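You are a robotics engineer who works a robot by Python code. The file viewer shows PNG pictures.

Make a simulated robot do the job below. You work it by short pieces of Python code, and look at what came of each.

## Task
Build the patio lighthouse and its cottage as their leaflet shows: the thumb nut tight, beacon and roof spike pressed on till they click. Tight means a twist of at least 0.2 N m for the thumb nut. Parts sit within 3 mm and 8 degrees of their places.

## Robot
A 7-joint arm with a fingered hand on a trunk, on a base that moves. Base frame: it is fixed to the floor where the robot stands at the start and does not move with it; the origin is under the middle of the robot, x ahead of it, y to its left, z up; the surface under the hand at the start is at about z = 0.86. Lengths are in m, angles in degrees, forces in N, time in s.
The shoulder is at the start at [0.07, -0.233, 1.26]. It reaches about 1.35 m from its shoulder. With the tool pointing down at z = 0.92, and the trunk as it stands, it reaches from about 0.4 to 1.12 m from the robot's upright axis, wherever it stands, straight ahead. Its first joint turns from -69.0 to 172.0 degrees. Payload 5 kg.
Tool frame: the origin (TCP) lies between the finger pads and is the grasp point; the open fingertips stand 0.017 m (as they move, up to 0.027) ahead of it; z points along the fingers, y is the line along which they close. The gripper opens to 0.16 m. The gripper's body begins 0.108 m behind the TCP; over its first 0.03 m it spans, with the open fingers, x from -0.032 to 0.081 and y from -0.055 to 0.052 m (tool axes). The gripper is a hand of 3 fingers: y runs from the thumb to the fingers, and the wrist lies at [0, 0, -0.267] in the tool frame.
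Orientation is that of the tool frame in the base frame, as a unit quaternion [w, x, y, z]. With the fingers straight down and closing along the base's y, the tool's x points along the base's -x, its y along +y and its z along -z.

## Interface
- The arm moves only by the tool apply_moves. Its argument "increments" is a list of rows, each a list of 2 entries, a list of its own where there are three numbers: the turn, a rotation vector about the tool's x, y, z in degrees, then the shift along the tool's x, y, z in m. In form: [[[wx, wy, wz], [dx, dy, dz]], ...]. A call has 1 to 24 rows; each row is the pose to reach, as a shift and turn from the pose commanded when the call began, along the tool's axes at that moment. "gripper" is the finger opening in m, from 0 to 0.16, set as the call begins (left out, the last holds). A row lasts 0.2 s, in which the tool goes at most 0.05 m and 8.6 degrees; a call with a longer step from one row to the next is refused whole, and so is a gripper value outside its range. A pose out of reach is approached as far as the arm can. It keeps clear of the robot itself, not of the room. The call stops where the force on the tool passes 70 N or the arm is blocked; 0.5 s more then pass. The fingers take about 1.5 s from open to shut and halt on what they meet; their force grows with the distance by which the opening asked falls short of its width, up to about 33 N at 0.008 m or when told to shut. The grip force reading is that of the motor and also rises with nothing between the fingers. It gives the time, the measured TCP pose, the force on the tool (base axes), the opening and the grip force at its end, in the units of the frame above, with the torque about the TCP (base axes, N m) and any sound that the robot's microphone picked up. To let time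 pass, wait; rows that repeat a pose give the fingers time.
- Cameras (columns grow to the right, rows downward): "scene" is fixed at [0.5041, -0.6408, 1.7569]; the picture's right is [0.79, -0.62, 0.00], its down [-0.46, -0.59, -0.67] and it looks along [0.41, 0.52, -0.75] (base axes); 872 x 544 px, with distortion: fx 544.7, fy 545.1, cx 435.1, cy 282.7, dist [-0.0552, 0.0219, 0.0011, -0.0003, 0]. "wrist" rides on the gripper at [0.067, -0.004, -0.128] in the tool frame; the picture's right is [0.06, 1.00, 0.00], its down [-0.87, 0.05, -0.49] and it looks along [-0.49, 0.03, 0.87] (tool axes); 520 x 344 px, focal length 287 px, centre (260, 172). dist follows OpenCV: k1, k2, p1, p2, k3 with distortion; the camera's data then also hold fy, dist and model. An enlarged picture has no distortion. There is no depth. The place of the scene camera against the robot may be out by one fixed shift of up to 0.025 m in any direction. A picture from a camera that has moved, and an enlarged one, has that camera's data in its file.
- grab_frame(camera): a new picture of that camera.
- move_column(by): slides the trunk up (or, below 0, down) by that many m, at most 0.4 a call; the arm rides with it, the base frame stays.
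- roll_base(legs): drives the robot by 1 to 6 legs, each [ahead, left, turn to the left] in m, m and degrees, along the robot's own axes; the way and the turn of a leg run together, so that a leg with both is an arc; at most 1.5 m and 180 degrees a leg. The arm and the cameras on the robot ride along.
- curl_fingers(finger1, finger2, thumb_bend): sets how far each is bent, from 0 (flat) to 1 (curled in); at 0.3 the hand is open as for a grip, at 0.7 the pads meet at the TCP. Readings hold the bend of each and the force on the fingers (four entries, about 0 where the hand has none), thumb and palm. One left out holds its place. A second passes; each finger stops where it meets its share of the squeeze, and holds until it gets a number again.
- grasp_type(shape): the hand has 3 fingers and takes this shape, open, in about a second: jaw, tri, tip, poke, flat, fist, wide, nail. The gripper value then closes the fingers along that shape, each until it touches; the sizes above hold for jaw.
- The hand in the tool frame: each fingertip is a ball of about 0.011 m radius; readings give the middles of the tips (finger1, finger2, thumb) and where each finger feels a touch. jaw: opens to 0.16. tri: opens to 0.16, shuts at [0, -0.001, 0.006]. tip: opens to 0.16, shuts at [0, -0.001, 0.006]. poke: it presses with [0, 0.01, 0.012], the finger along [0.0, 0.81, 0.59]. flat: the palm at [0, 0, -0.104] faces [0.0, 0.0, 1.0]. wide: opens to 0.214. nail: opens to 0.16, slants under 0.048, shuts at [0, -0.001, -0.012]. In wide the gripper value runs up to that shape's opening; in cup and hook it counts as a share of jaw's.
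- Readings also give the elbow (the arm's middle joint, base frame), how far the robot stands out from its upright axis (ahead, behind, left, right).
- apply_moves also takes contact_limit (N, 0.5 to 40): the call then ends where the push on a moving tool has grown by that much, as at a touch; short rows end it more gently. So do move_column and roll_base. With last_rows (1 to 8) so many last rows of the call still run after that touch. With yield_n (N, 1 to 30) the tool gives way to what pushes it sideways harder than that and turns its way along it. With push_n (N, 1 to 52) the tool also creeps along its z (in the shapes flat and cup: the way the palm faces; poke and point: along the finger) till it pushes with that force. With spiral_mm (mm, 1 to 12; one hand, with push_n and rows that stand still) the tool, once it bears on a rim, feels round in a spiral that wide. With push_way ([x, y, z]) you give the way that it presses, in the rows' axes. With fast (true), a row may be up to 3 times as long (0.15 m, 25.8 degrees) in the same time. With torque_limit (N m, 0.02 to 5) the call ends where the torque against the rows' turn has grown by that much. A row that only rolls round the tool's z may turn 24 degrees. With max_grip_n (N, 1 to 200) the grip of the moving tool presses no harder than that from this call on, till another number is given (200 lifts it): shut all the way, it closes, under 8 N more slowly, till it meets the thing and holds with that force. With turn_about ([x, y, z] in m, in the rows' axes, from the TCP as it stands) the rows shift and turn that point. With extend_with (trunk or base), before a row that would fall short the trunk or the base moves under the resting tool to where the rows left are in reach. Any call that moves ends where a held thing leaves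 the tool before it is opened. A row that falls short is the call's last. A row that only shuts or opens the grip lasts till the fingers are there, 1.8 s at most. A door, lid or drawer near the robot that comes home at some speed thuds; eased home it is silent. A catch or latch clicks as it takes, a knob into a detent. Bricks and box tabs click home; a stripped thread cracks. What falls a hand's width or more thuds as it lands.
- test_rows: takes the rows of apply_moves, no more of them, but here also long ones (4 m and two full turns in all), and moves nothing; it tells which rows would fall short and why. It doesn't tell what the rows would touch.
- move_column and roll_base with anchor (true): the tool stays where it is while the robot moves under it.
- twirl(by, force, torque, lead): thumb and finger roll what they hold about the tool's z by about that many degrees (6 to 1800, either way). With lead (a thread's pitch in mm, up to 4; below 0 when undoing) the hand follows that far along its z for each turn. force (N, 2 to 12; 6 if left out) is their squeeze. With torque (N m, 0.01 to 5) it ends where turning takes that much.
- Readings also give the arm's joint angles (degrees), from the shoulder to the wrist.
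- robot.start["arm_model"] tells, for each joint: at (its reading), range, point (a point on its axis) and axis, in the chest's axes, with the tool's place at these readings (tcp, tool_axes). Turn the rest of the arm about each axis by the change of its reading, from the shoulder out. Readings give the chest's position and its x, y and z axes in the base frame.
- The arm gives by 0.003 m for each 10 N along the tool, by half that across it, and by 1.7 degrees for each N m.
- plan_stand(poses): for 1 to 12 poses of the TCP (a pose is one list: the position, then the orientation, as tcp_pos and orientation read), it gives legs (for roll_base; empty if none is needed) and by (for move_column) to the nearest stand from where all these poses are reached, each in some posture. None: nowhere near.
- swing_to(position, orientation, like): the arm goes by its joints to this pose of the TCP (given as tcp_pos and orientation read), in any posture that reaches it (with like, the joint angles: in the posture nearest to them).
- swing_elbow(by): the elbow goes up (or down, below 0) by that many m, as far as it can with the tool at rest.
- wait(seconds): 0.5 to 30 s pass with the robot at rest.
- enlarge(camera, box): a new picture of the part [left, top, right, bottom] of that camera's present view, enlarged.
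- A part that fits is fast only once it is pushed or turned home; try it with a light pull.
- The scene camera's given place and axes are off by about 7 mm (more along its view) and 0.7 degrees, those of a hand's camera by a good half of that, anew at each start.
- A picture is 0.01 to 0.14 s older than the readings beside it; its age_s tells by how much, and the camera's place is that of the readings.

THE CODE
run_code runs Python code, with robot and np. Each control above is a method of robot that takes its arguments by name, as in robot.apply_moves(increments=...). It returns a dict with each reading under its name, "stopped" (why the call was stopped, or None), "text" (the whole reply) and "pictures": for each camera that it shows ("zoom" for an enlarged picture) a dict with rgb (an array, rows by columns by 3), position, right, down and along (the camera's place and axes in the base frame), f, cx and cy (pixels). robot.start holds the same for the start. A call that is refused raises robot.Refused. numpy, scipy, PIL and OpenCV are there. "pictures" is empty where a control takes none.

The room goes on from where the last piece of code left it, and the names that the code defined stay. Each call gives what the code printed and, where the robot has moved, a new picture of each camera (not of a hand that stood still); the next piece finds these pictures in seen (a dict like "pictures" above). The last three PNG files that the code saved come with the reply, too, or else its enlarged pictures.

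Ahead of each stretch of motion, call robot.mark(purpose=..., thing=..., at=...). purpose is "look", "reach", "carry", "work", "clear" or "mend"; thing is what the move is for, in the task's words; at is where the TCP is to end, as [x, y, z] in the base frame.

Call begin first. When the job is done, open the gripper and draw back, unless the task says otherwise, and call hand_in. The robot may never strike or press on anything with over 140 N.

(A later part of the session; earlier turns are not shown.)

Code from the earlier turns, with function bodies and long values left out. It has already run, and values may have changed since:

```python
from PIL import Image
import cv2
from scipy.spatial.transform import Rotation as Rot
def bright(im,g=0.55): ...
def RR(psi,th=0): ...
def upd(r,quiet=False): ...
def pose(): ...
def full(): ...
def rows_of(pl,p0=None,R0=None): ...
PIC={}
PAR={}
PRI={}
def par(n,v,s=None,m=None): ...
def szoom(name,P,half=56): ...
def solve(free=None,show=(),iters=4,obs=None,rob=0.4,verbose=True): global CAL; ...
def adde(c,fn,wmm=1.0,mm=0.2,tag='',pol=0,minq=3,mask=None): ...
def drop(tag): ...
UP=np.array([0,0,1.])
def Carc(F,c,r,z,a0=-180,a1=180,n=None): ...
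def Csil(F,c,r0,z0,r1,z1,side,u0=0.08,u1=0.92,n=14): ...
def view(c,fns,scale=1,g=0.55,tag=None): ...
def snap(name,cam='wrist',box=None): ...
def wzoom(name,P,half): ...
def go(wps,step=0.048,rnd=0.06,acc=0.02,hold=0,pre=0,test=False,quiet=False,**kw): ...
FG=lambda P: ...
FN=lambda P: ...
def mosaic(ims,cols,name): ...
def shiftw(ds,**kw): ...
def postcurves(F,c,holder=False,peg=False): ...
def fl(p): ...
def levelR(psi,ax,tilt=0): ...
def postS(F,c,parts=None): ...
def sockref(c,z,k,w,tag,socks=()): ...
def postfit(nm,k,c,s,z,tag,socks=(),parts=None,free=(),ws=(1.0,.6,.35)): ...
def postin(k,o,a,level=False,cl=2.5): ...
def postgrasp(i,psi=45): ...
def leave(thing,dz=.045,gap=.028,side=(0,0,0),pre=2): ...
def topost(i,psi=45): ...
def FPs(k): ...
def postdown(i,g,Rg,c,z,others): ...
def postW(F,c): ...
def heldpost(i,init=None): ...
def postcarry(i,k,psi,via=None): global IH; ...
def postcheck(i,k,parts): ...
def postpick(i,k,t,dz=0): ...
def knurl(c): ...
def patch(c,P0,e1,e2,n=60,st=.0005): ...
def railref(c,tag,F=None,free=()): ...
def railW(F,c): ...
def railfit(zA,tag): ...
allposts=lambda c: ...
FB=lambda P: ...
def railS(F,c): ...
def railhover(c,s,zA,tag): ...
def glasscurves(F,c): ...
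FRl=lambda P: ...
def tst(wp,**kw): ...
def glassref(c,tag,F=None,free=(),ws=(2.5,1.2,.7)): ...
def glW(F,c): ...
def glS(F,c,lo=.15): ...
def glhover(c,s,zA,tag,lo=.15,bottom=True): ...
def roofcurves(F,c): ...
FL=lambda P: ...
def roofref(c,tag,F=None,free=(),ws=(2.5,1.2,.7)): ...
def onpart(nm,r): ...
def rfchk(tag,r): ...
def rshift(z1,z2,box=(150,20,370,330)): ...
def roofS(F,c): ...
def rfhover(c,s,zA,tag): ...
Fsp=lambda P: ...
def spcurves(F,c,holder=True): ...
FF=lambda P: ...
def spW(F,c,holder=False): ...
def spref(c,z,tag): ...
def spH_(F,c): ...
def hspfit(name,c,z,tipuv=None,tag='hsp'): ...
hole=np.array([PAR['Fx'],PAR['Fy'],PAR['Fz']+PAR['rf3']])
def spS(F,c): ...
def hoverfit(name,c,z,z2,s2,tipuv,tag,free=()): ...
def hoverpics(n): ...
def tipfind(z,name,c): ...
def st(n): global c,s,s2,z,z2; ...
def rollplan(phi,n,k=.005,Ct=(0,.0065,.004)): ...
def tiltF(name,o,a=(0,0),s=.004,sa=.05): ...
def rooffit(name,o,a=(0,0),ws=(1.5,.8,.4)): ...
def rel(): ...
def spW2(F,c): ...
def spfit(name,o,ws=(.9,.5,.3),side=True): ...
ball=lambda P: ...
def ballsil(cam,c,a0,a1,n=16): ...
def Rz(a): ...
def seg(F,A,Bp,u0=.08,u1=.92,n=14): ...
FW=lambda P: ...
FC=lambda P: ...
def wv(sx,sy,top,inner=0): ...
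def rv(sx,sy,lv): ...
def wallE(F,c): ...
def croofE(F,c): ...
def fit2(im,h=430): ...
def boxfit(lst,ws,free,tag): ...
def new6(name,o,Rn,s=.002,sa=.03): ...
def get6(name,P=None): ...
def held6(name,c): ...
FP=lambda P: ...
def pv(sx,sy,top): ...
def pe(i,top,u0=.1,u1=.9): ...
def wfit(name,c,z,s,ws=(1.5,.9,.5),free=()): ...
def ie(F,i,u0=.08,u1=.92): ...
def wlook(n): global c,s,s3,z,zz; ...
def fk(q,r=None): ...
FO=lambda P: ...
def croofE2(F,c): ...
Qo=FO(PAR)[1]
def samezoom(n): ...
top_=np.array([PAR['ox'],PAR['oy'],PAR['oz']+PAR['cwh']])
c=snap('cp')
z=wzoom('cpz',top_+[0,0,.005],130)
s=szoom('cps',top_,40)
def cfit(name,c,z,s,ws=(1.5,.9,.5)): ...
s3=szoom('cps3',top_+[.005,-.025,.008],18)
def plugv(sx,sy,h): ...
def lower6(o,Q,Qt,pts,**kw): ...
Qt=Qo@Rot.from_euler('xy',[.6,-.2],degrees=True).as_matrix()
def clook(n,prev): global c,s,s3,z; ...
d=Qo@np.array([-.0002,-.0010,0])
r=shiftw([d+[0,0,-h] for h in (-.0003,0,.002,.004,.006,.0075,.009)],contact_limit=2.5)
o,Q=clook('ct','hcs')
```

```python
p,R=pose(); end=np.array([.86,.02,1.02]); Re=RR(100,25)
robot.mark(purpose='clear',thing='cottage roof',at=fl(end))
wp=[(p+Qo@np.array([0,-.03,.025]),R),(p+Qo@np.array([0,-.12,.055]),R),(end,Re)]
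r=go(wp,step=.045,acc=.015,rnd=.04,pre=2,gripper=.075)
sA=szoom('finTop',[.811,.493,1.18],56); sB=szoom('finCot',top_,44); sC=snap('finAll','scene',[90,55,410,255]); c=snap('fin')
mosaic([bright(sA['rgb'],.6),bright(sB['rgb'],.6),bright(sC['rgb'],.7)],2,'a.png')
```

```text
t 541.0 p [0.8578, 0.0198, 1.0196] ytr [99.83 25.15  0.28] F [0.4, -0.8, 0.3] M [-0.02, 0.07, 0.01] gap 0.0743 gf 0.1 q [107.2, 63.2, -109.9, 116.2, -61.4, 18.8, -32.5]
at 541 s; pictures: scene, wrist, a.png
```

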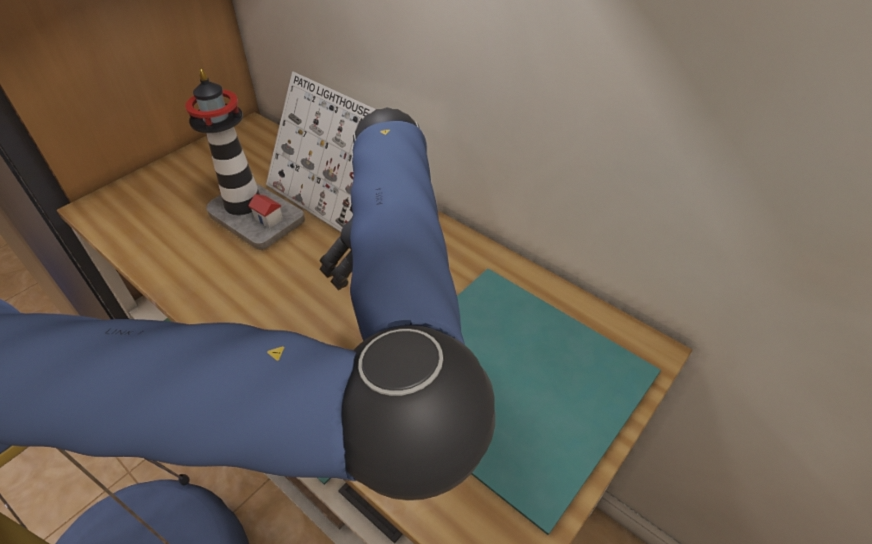

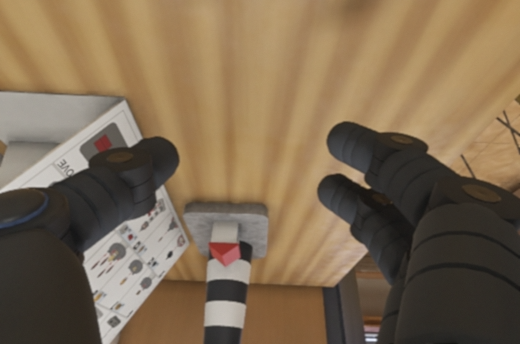

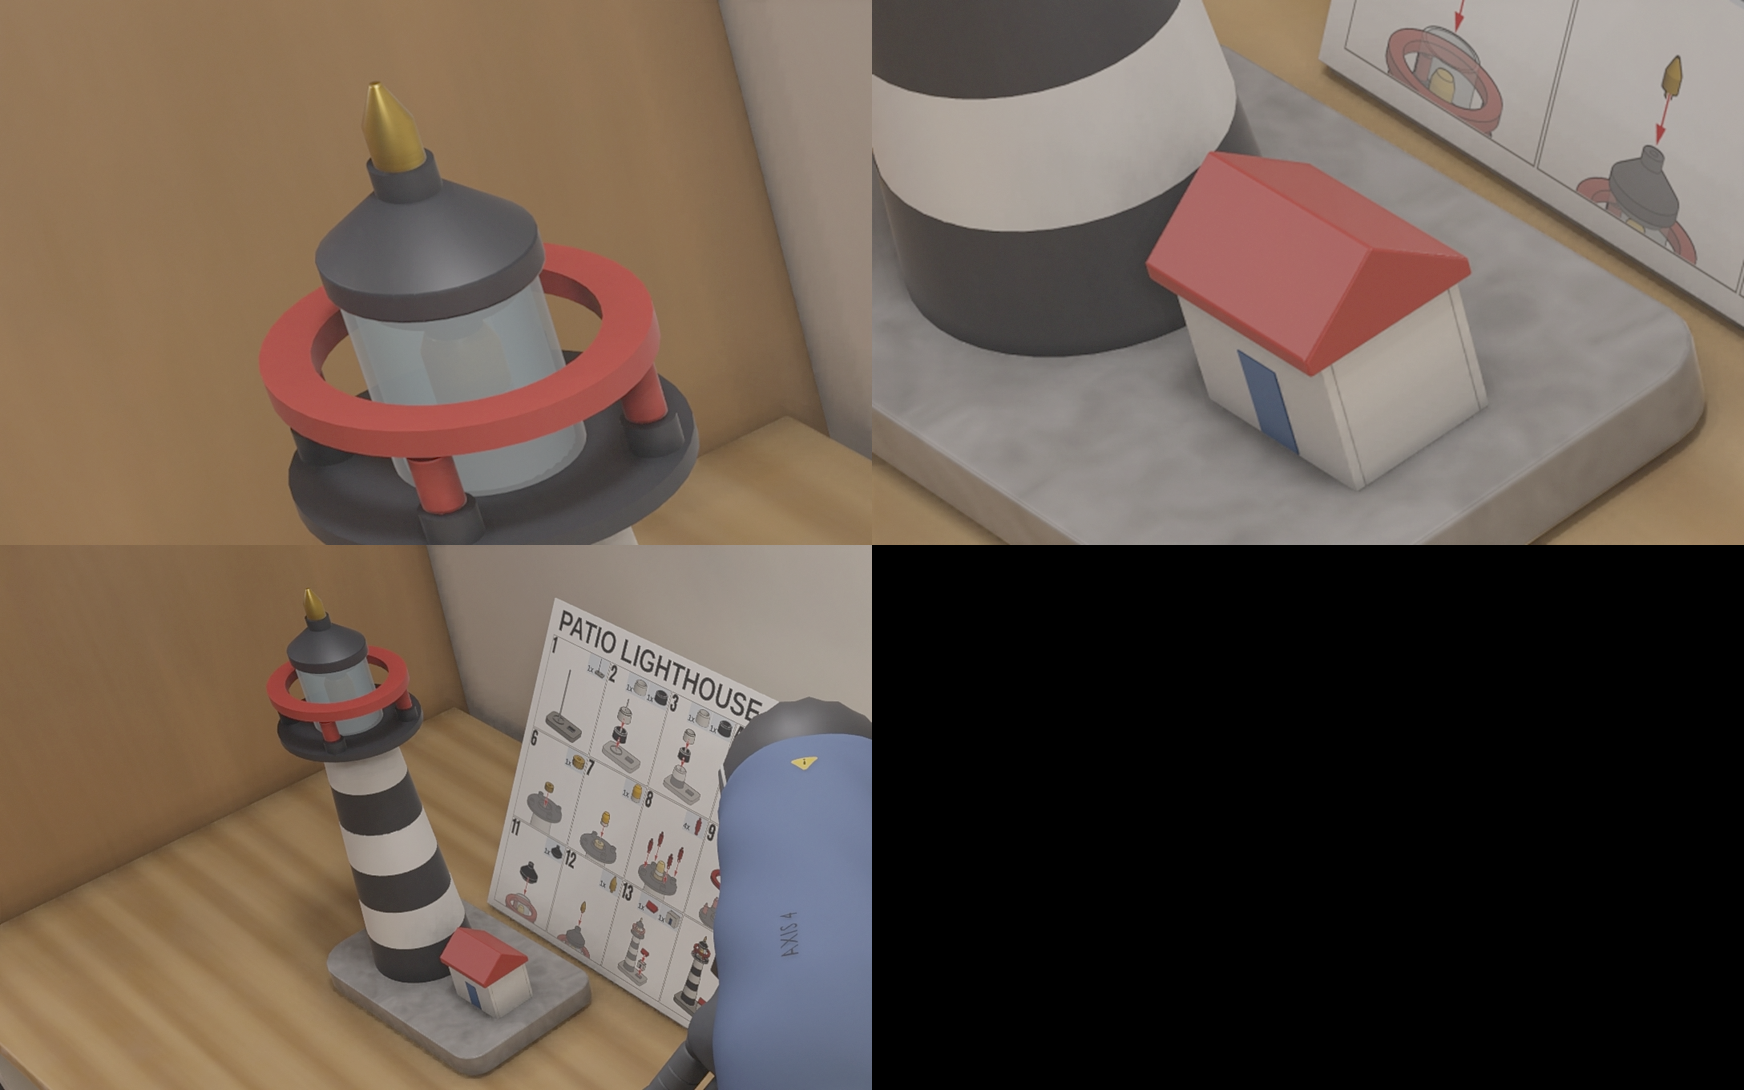

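```python
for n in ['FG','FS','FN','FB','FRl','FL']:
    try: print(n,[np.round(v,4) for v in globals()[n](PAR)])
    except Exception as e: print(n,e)
print([k for k in PAR if not k[0]=='q'])
```

```text
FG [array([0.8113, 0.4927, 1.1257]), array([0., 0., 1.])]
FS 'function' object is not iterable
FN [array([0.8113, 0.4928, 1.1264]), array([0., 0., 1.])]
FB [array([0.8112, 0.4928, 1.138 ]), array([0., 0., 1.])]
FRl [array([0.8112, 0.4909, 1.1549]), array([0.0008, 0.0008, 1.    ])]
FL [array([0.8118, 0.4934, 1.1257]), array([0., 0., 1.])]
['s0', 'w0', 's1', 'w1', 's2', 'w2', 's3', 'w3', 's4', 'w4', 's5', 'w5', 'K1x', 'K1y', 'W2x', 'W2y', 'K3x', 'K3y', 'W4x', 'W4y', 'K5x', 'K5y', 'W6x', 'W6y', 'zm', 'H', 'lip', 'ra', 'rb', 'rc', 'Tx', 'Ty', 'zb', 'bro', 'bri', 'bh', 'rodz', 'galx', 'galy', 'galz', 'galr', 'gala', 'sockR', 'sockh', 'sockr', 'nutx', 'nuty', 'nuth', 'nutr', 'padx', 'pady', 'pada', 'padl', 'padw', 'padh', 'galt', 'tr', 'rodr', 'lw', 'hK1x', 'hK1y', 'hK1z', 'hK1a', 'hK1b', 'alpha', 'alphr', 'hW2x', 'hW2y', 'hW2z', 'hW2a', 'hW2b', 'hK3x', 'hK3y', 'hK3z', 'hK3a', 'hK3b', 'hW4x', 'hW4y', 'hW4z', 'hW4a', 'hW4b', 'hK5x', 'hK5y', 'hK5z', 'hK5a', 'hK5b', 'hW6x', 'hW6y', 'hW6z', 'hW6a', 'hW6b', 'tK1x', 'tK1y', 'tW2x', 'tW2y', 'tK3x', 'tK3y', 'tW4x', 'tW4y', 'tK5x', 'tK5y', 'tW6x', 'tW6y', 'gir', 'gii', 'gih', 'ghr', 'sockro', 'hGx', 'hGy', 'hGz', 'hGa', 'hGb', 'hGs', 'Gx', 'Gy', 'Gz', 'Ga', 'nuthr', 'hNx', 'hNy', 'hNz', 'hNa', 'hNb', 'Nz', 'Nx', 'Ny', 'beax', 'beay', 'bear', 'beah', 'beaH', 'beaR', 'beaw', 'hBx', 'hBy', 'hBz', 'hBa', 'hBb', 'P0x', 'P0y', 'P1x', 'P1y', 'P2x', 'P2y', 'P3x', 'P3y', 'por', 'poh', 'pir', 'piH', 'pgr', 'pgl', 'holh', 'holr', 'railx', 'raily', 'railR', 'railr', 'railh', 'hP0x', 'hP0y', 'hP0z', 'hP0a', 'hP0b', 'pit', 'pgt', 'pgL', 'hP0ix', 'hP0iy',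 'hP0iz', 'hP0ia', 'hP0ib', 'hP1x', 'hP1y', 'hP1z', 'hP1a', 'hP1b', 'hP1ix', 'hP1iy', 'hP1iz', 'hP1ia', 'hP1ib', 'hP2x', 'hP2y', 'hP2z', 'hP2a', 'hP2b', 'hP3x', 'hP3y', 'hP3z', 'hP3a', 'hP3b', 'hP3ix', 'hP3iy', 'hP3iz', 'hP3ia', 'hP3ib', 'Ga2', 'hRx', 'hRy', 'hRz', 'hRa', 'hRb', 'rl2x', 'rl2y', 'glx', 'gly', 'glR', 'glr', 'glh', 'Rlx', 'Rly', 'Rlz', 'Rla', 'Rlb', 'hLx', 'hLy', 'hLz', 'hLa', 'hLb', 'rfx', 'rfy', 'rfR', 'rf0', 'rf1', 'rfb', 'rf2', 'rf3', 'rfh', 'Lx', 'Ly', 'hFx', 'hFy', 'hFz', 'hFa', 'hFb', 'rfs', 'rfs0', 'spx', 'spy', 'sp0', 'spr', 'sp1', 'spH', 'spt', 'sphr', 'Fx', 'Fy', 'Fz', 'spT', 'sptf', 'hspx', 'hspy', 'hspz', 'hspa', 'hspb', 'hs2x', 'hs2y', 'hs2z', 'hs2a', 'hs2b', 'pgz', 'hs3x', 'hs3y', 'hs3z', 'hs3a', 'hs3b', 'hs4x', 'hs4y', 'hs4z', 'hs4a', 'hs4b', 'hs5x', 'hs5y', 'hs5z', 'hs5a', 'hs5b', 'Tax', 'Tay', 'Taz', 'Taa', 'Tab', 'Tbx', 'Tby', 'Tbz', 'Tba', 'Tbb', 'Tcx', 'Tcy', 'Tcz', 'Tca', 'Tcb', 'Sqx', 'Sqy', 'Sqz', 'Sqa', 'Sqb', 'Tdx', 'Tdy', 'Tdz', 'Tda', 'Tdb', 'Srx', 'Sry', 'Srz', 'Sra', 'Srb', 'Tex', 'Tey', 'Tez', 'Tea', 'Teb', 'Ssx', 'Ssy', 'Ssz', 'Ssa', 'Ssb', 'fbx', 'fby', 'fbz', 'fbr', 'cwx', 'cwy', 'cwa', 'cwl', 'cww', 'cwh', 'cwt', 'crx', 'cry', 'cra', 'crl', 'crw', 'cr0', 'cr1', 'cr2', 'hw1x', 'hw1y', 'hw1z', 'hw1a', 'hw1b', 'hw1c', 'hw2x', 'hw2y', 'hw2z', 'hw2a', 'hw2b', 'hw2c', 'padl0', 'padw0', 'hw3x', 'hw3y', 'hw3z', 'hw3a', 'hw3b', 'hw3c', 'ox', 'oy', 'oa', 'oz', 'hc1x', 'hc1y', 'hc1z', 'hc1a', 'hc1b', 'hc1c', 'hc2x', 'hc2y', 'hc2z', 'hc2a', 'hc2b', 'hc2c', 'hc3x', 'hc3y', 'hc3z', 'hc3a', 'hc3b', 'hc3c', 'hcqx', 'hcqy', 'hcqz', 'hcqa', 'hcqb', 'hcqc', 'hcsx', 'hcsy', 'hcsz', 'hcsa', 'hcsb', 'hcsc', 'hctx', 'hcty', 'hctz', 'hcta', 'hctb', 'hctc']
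at 541 s; pictures: none, as the robot has not moved
```

```python
print('base axis',PAR['Tx'],PAR['Ty'],{k:round(PAR[k],4) for k in ['tK1x','tK1y','tW2x','tW2y','tK3x','tK3y','tW4x','tW4y','tK5x','tK5y','tW6x','tW6y','railR','railr','railh','glR','glr','glh','galr','por','pir','poh','piH']})
sT=szoom('finT2',[.811,.493,1.172],46)
Frl=tiltF('Zr',FRl(PAR)[0],(0,0),s=.003,sa=.004); PRI['Zrz']=(1.1549,.0002)
Fgl=tiltF('Zg',FL(PAR)[0],(0,0),s=.003,sa=.002); PRI['Zgz']=(1.1257,.0001)
Frf=tiltF('Zf',FF(PAR)[0],(0,0),s=.003,sa=.003); PRI['Zfz']=(1.1743,.0002)
Fsk=tiltF('Zs',hole,(0,0),s=.003,sa=.03)
for w in (1.2,.8,.4):
    drop('Z')
    for cam in (sA,sT):
        for j,f in enumerate(railS(Frl,cam)+[Carc(Frl,cam,'railR',0,5,75,n=16)]): adde(cam,f,w,tag='Zr%d'%j,minq=2)
        for j,f in enumerate([Carc(Fgl,cam,'glR',0,-20,75,n=16),Csil(Fgl,cam,'glR',0,'glR','glh',1,.55,.9,n=8),Csil(Fgl,cam,'glR',0,'glR','glh',-1,.55,.9,n=8)]): adde(cam,f,w,tag='Zg%d'%j,minq=2)
        for j,f in enumerate([Carc(Frf,cam,'rfR','rf0',-70,70),Csil(Frf,cam,'rfR','rf1','rfb','rf2',1,n=8),Csil(Frf,cam,'rfR','rf1','rfb','rf2',-1,n=8),Csil(Frf,cam,'rfb','rf2','rfb','rf3',1,n=6),Csil(Frf,cam,'rfb','rf2','rfb','rf3',-1,n=6)]): adde(cam,f,w,tag='Zf%d'%j,minq=2)
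    for j,f in enumerate(spcurves(Fsk,sA,False)): adde(sA,f,w,tag='Zs%d'%j,minq=2)
    solve(free=['Z'],show=['Z'] if w<.5 else (),verbose=w<.5)
ax=np.array([PAR['Tx'],PAR['Ty']])
for n,F in [('rail',Frl),('glass',Fgl),('roof',Frf),('spike',Fsk),('gallery',FG)]: print(n,((F(PAR)[0][:2]-ax)*1e3).round(1),F(PAR)[0][2].round(4))
par('Yx',PAR['ox'],.002); par('Yy',PAR['oy'],.002); par('Yz',top_[2]-.007,.0004); par('Ya',PAR['oa'],.03)
FY=lambda P:(np.array([P['Yx'],P['Yy'],P['Yz']]),Rz(P['Ya']))
boxfit([('finCot',croofE,FY)],(1.2,.8,.4),['Y'],'Y')
mosaic([view(sT,railS(Frl,sT)+roofS(Frf,sT)+glasscurves(Fgl,sT)[2:]+[Carc(FG,sT,'galr',0,-90,110)],g=.6),view(sB,list(croofE(FY,sB).values())+[f for k,f in wallE(FO,sB).items() if k[0] in 'bv'],g=.6)],2,'a.png')
```

```text
base axis 0.8112369948856164 0.4928088511352206 {'tK1x': np.float64(0.0), 'tK1y': np.float64(-0.0), 'tW2x': np.float64(0.0007), 'tW2y': np.float64(-0.0003), 'tK3x': np.float64(0.0006), 'tK3y': np.float64(-0.0001), 'tW4x': np.float64(-0.0001), 'tW4y': np.float64(-0.0003), 'tK5x': np.float64(0.0005), 'tK5y': np.float64(0.0005), 'tW6x': np.float64(0.0008), 'tW6y': np.float64(0.0012), 'railR': np.float64(0.0539), 'railr': np.float64(0.0398), 'railh': np.float64(0.0079), 'glR': np.float64(0.0269), 'glr': np.float64(0.0239), 'glh': np.float64(0.0551), 'galr': np.float64(0.0569), 'por': np.float64(0.0059), 'pir': np.float64(0.003), 'poh': np.float64(0.0163), 'piH': np.float64(0.0222)}
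bad: 
Zrx=0.8111(0.1) Zry=0.4909(0.4) Zrz=1.1549(0.2) Zra=0.0001(1.4) Zrb=0.0007(1.4) Zgx=0.8108(0.1) Zgy=0.4938(0.3) Zgz=1.1257(0.1) Zga=0.0001(1.9) Zgb=0.0001(2.0) Zfx=0.8114(0.1) Zfy=0.4938(0.4) Zfz=1.1742(0.2) Zfa=0.0017(2.2) Zfb=0.0059(2.4) Zsx=0.8119(0.7) Zsy=0.4970(2.5) Zsz=1.2112(1.2) Zsa=0.0038(14.5) Zsb=-0.0325(25.2)
rail [-0.1 -1.9] 1.1549
glass [-0.4  0.9] 1.1257
roof [0.2 1. ] 1.1742
spike [0.7 4.2] 1.2112
gallery [ 0.  -0.1] 1.1257
bad: YfinCotr:0.38 YfinCote-1:0.36
Yx=0.8326(0.2) Yy=0.3938(0.5) Yz=0.9168(0.4) Ya=0.2197(3.1)
at 541 s; pictures: a.png
```

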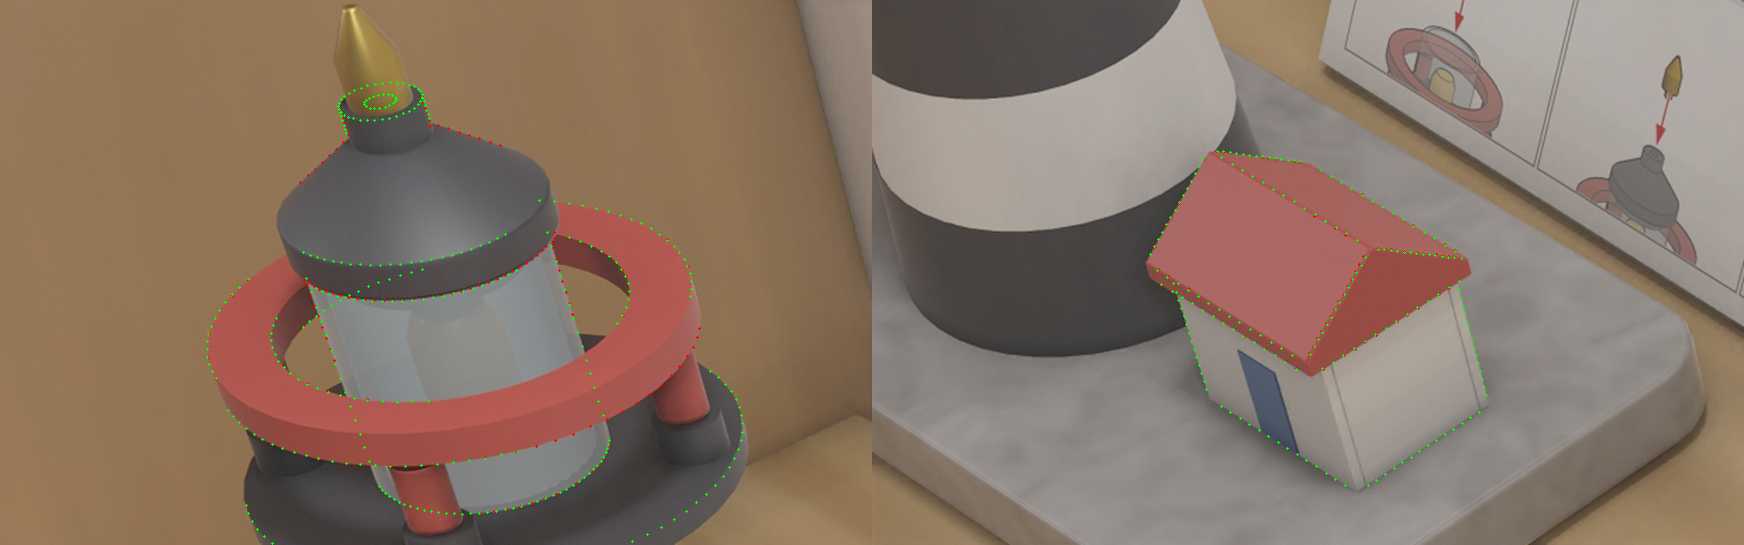

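```python
print({k:round(float(PAR[k]),4) for k in ['sockh','sockR','sockr','sockro','Ga','Ga2','poh','piH','pgL','Gz','galt']})
z1=snap('po1','scene',[196,108,224,108+28*544/872+4]); z2_=snap('po2','scene',[222,98,250,98+28*544/872+4])
ims=[]
for cam in (z1,z2_):
    fs=[]
    for k in range(4):
        a=np.radians(PAR['Ga2'] if abs(PAR['Ga2'])>6.3 else np.degrees(PAR['Ga2']))+k*np.pi/2
        Fp=(lambda a:lambda P:(np.array([P['Gx']+P['sockR']*np.cos(a),P['Gy']+P['sockR']*np.sin(a),P['Gz']+P['sockh']]),UP))(a)
        fs+=postcurves(Fp,cam)[:4]
    ims+=[bright(cam['rgb'],.5),view(cam,fs,g=.5)]
mosaic(ims,2,'a.png')
```

```text
{'sockh': 0.0091, 'sockR': 0.047, 'sockr': 0.0042, 'sockro': 0.0086, 'Ga': 54.3762, 'Ga2': 54.4762, 'poh': 0.0163, 'piH': 0.0222, 'pgL': 0.01, 'Gz': 1.1257, 'galt': 0.0057}
at 541 s; pictures: a.png
```

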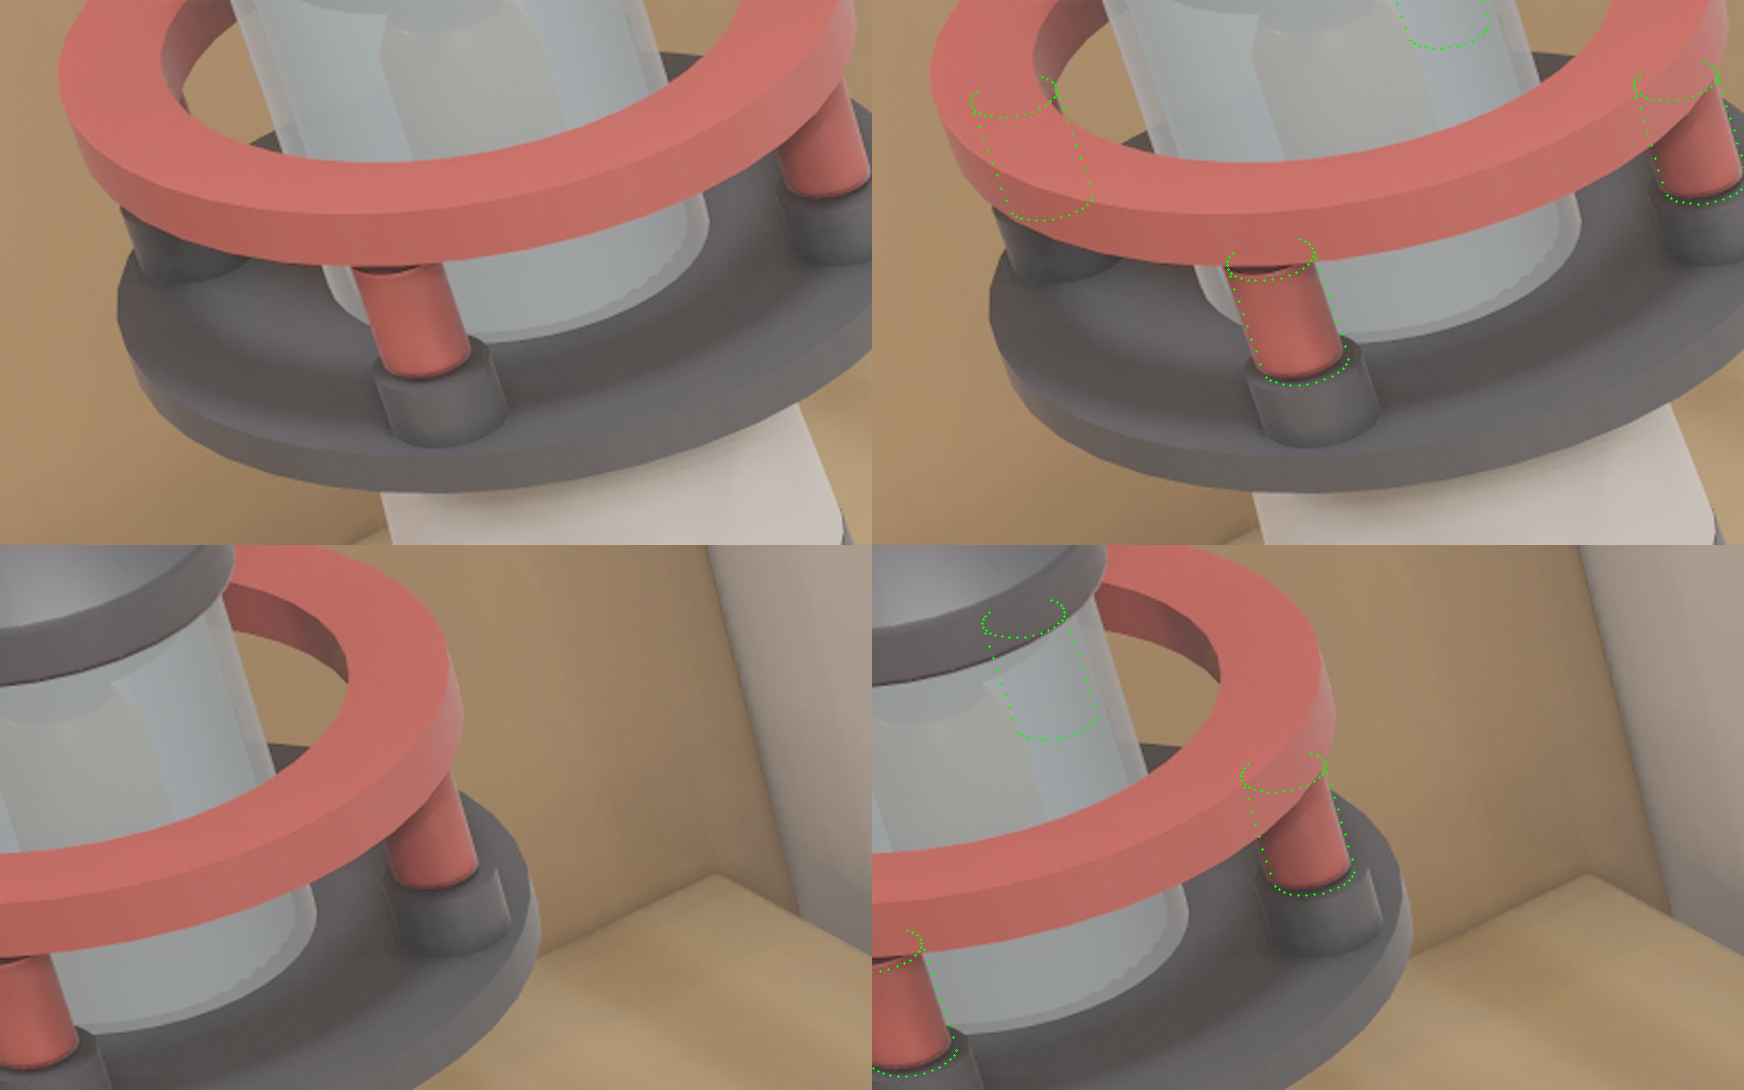

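```python
old=PIC['spms']; new=szoom('cmp',hole+[0,0,-.025],56)
def shift_(a,b,box):
    x0,y0,x1,y1=box; A=cv2.cvtColor(a,cv2.COLOR_RGB2GRAY).astype(np.float32); Bm=cv2.cvtColor(b,cv2.COLOR_RGB2GRAY).astype(np.float32)
    M=cv2.matchTemplate(Bm[y0-5:min(y1+5,544),x0-5:x1+5],A[y0:y1,x0:x1],cv2.TM_CCOEFF_NORMED); j,i=np.unravel_index(M.argmax(),M.shape); return int(i-5),int(j-5),round(float(M.max()),3)
print('front post',shift_(old['rgb'],new['rgb'],(425,495,490,538)),'right post',shift_(old['rgb'],new['rgb'],(620,420,700,490)),'rail',shift_(old['rgb'],new['rgb'],(280,390,380,480)),'(3.4 px per mm)')
mosaic([bright(old['rgb'],.6),bright(new['rgb'],.6)],2,'a.png'); full()
```

```text
front post (0, 0, 0.997) right post (0, 0, 0.989) rail (0, 0, 0.974) (3.4 px per mm)
clock: 541.0
tcp_pos: [0.8578, 0.0198, 1.0196]
orientation: [-0.142, 0.747, -0.628, -0.165]
wrist_force: [0.4, -0.8, 0.3]
wrist_torque: [-0.02, 0.07, 0.01]
finger_gap: 0.0743
grasp_force: 0.1
shape: jaw
bend: [0.51, 0.51, 0.51]
finger forces: [0.0, 0.0, 0.0, 0.1, 0.0, 0.1]
fingertips: [[0.0146, 0.0486, 0.0056], [-0.0148, 0.0472, 0.0054], [-0.0001, -0.0494, 0.0048]]
joint angles: [107.2, 63.2, -109.9, 116.2, -61.4, 18.8, -32.5]
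elbow: [0.6174, -0.4678, 1.4054]
joints allow a turn about the tool's z of: [200.0, -140.0]
trunk travel left (down, up): [-0.721, 0.219]
robot x, y, heading: [0.143, 0.1704, 10.8]
stands out: [0.764, 0.28, 0.28, 0.818]
chest position: [0.1492, 0.1639, 1.3319]
chest axes: [[0.9818, 0.1899, -0.0038], [-0.1898, 0.9818, 0.0051], [0.0047, -0.0043, 1.0]]
at 541 s; pictures: a.png
```

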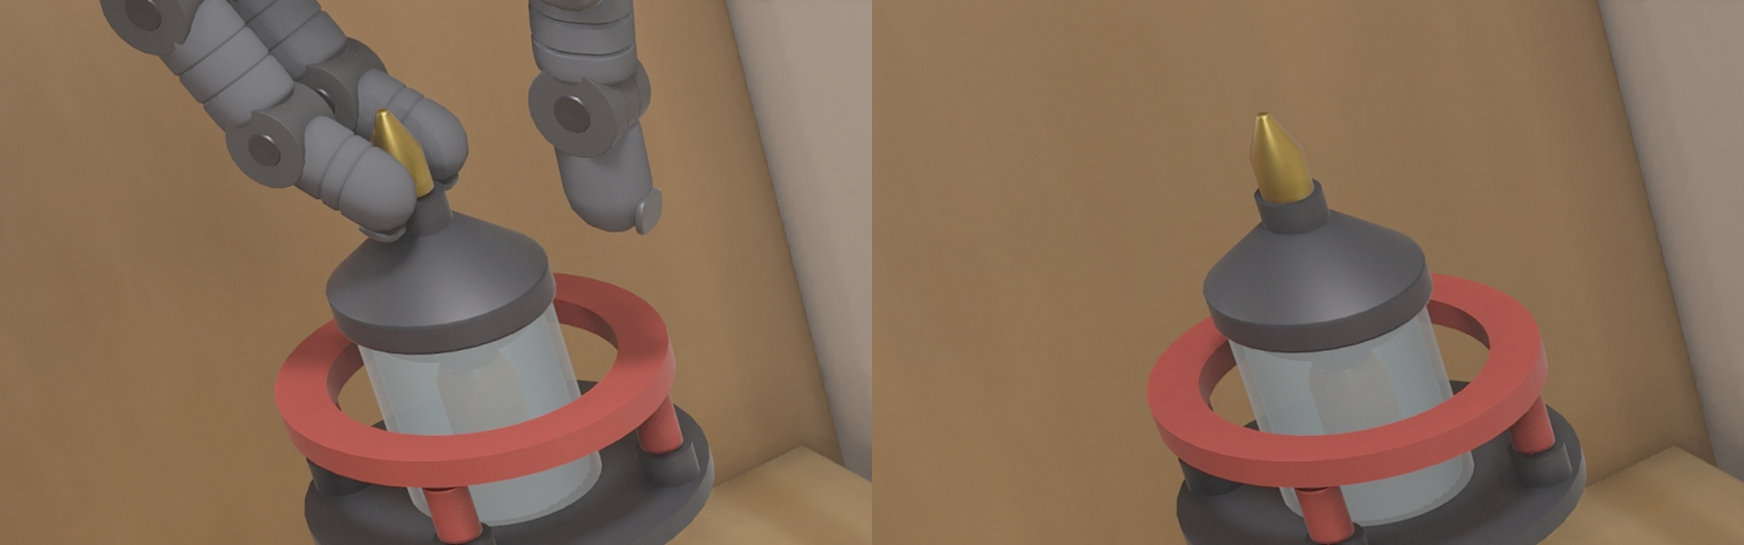

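Request:
hand_in()

```text
Handed in.
```

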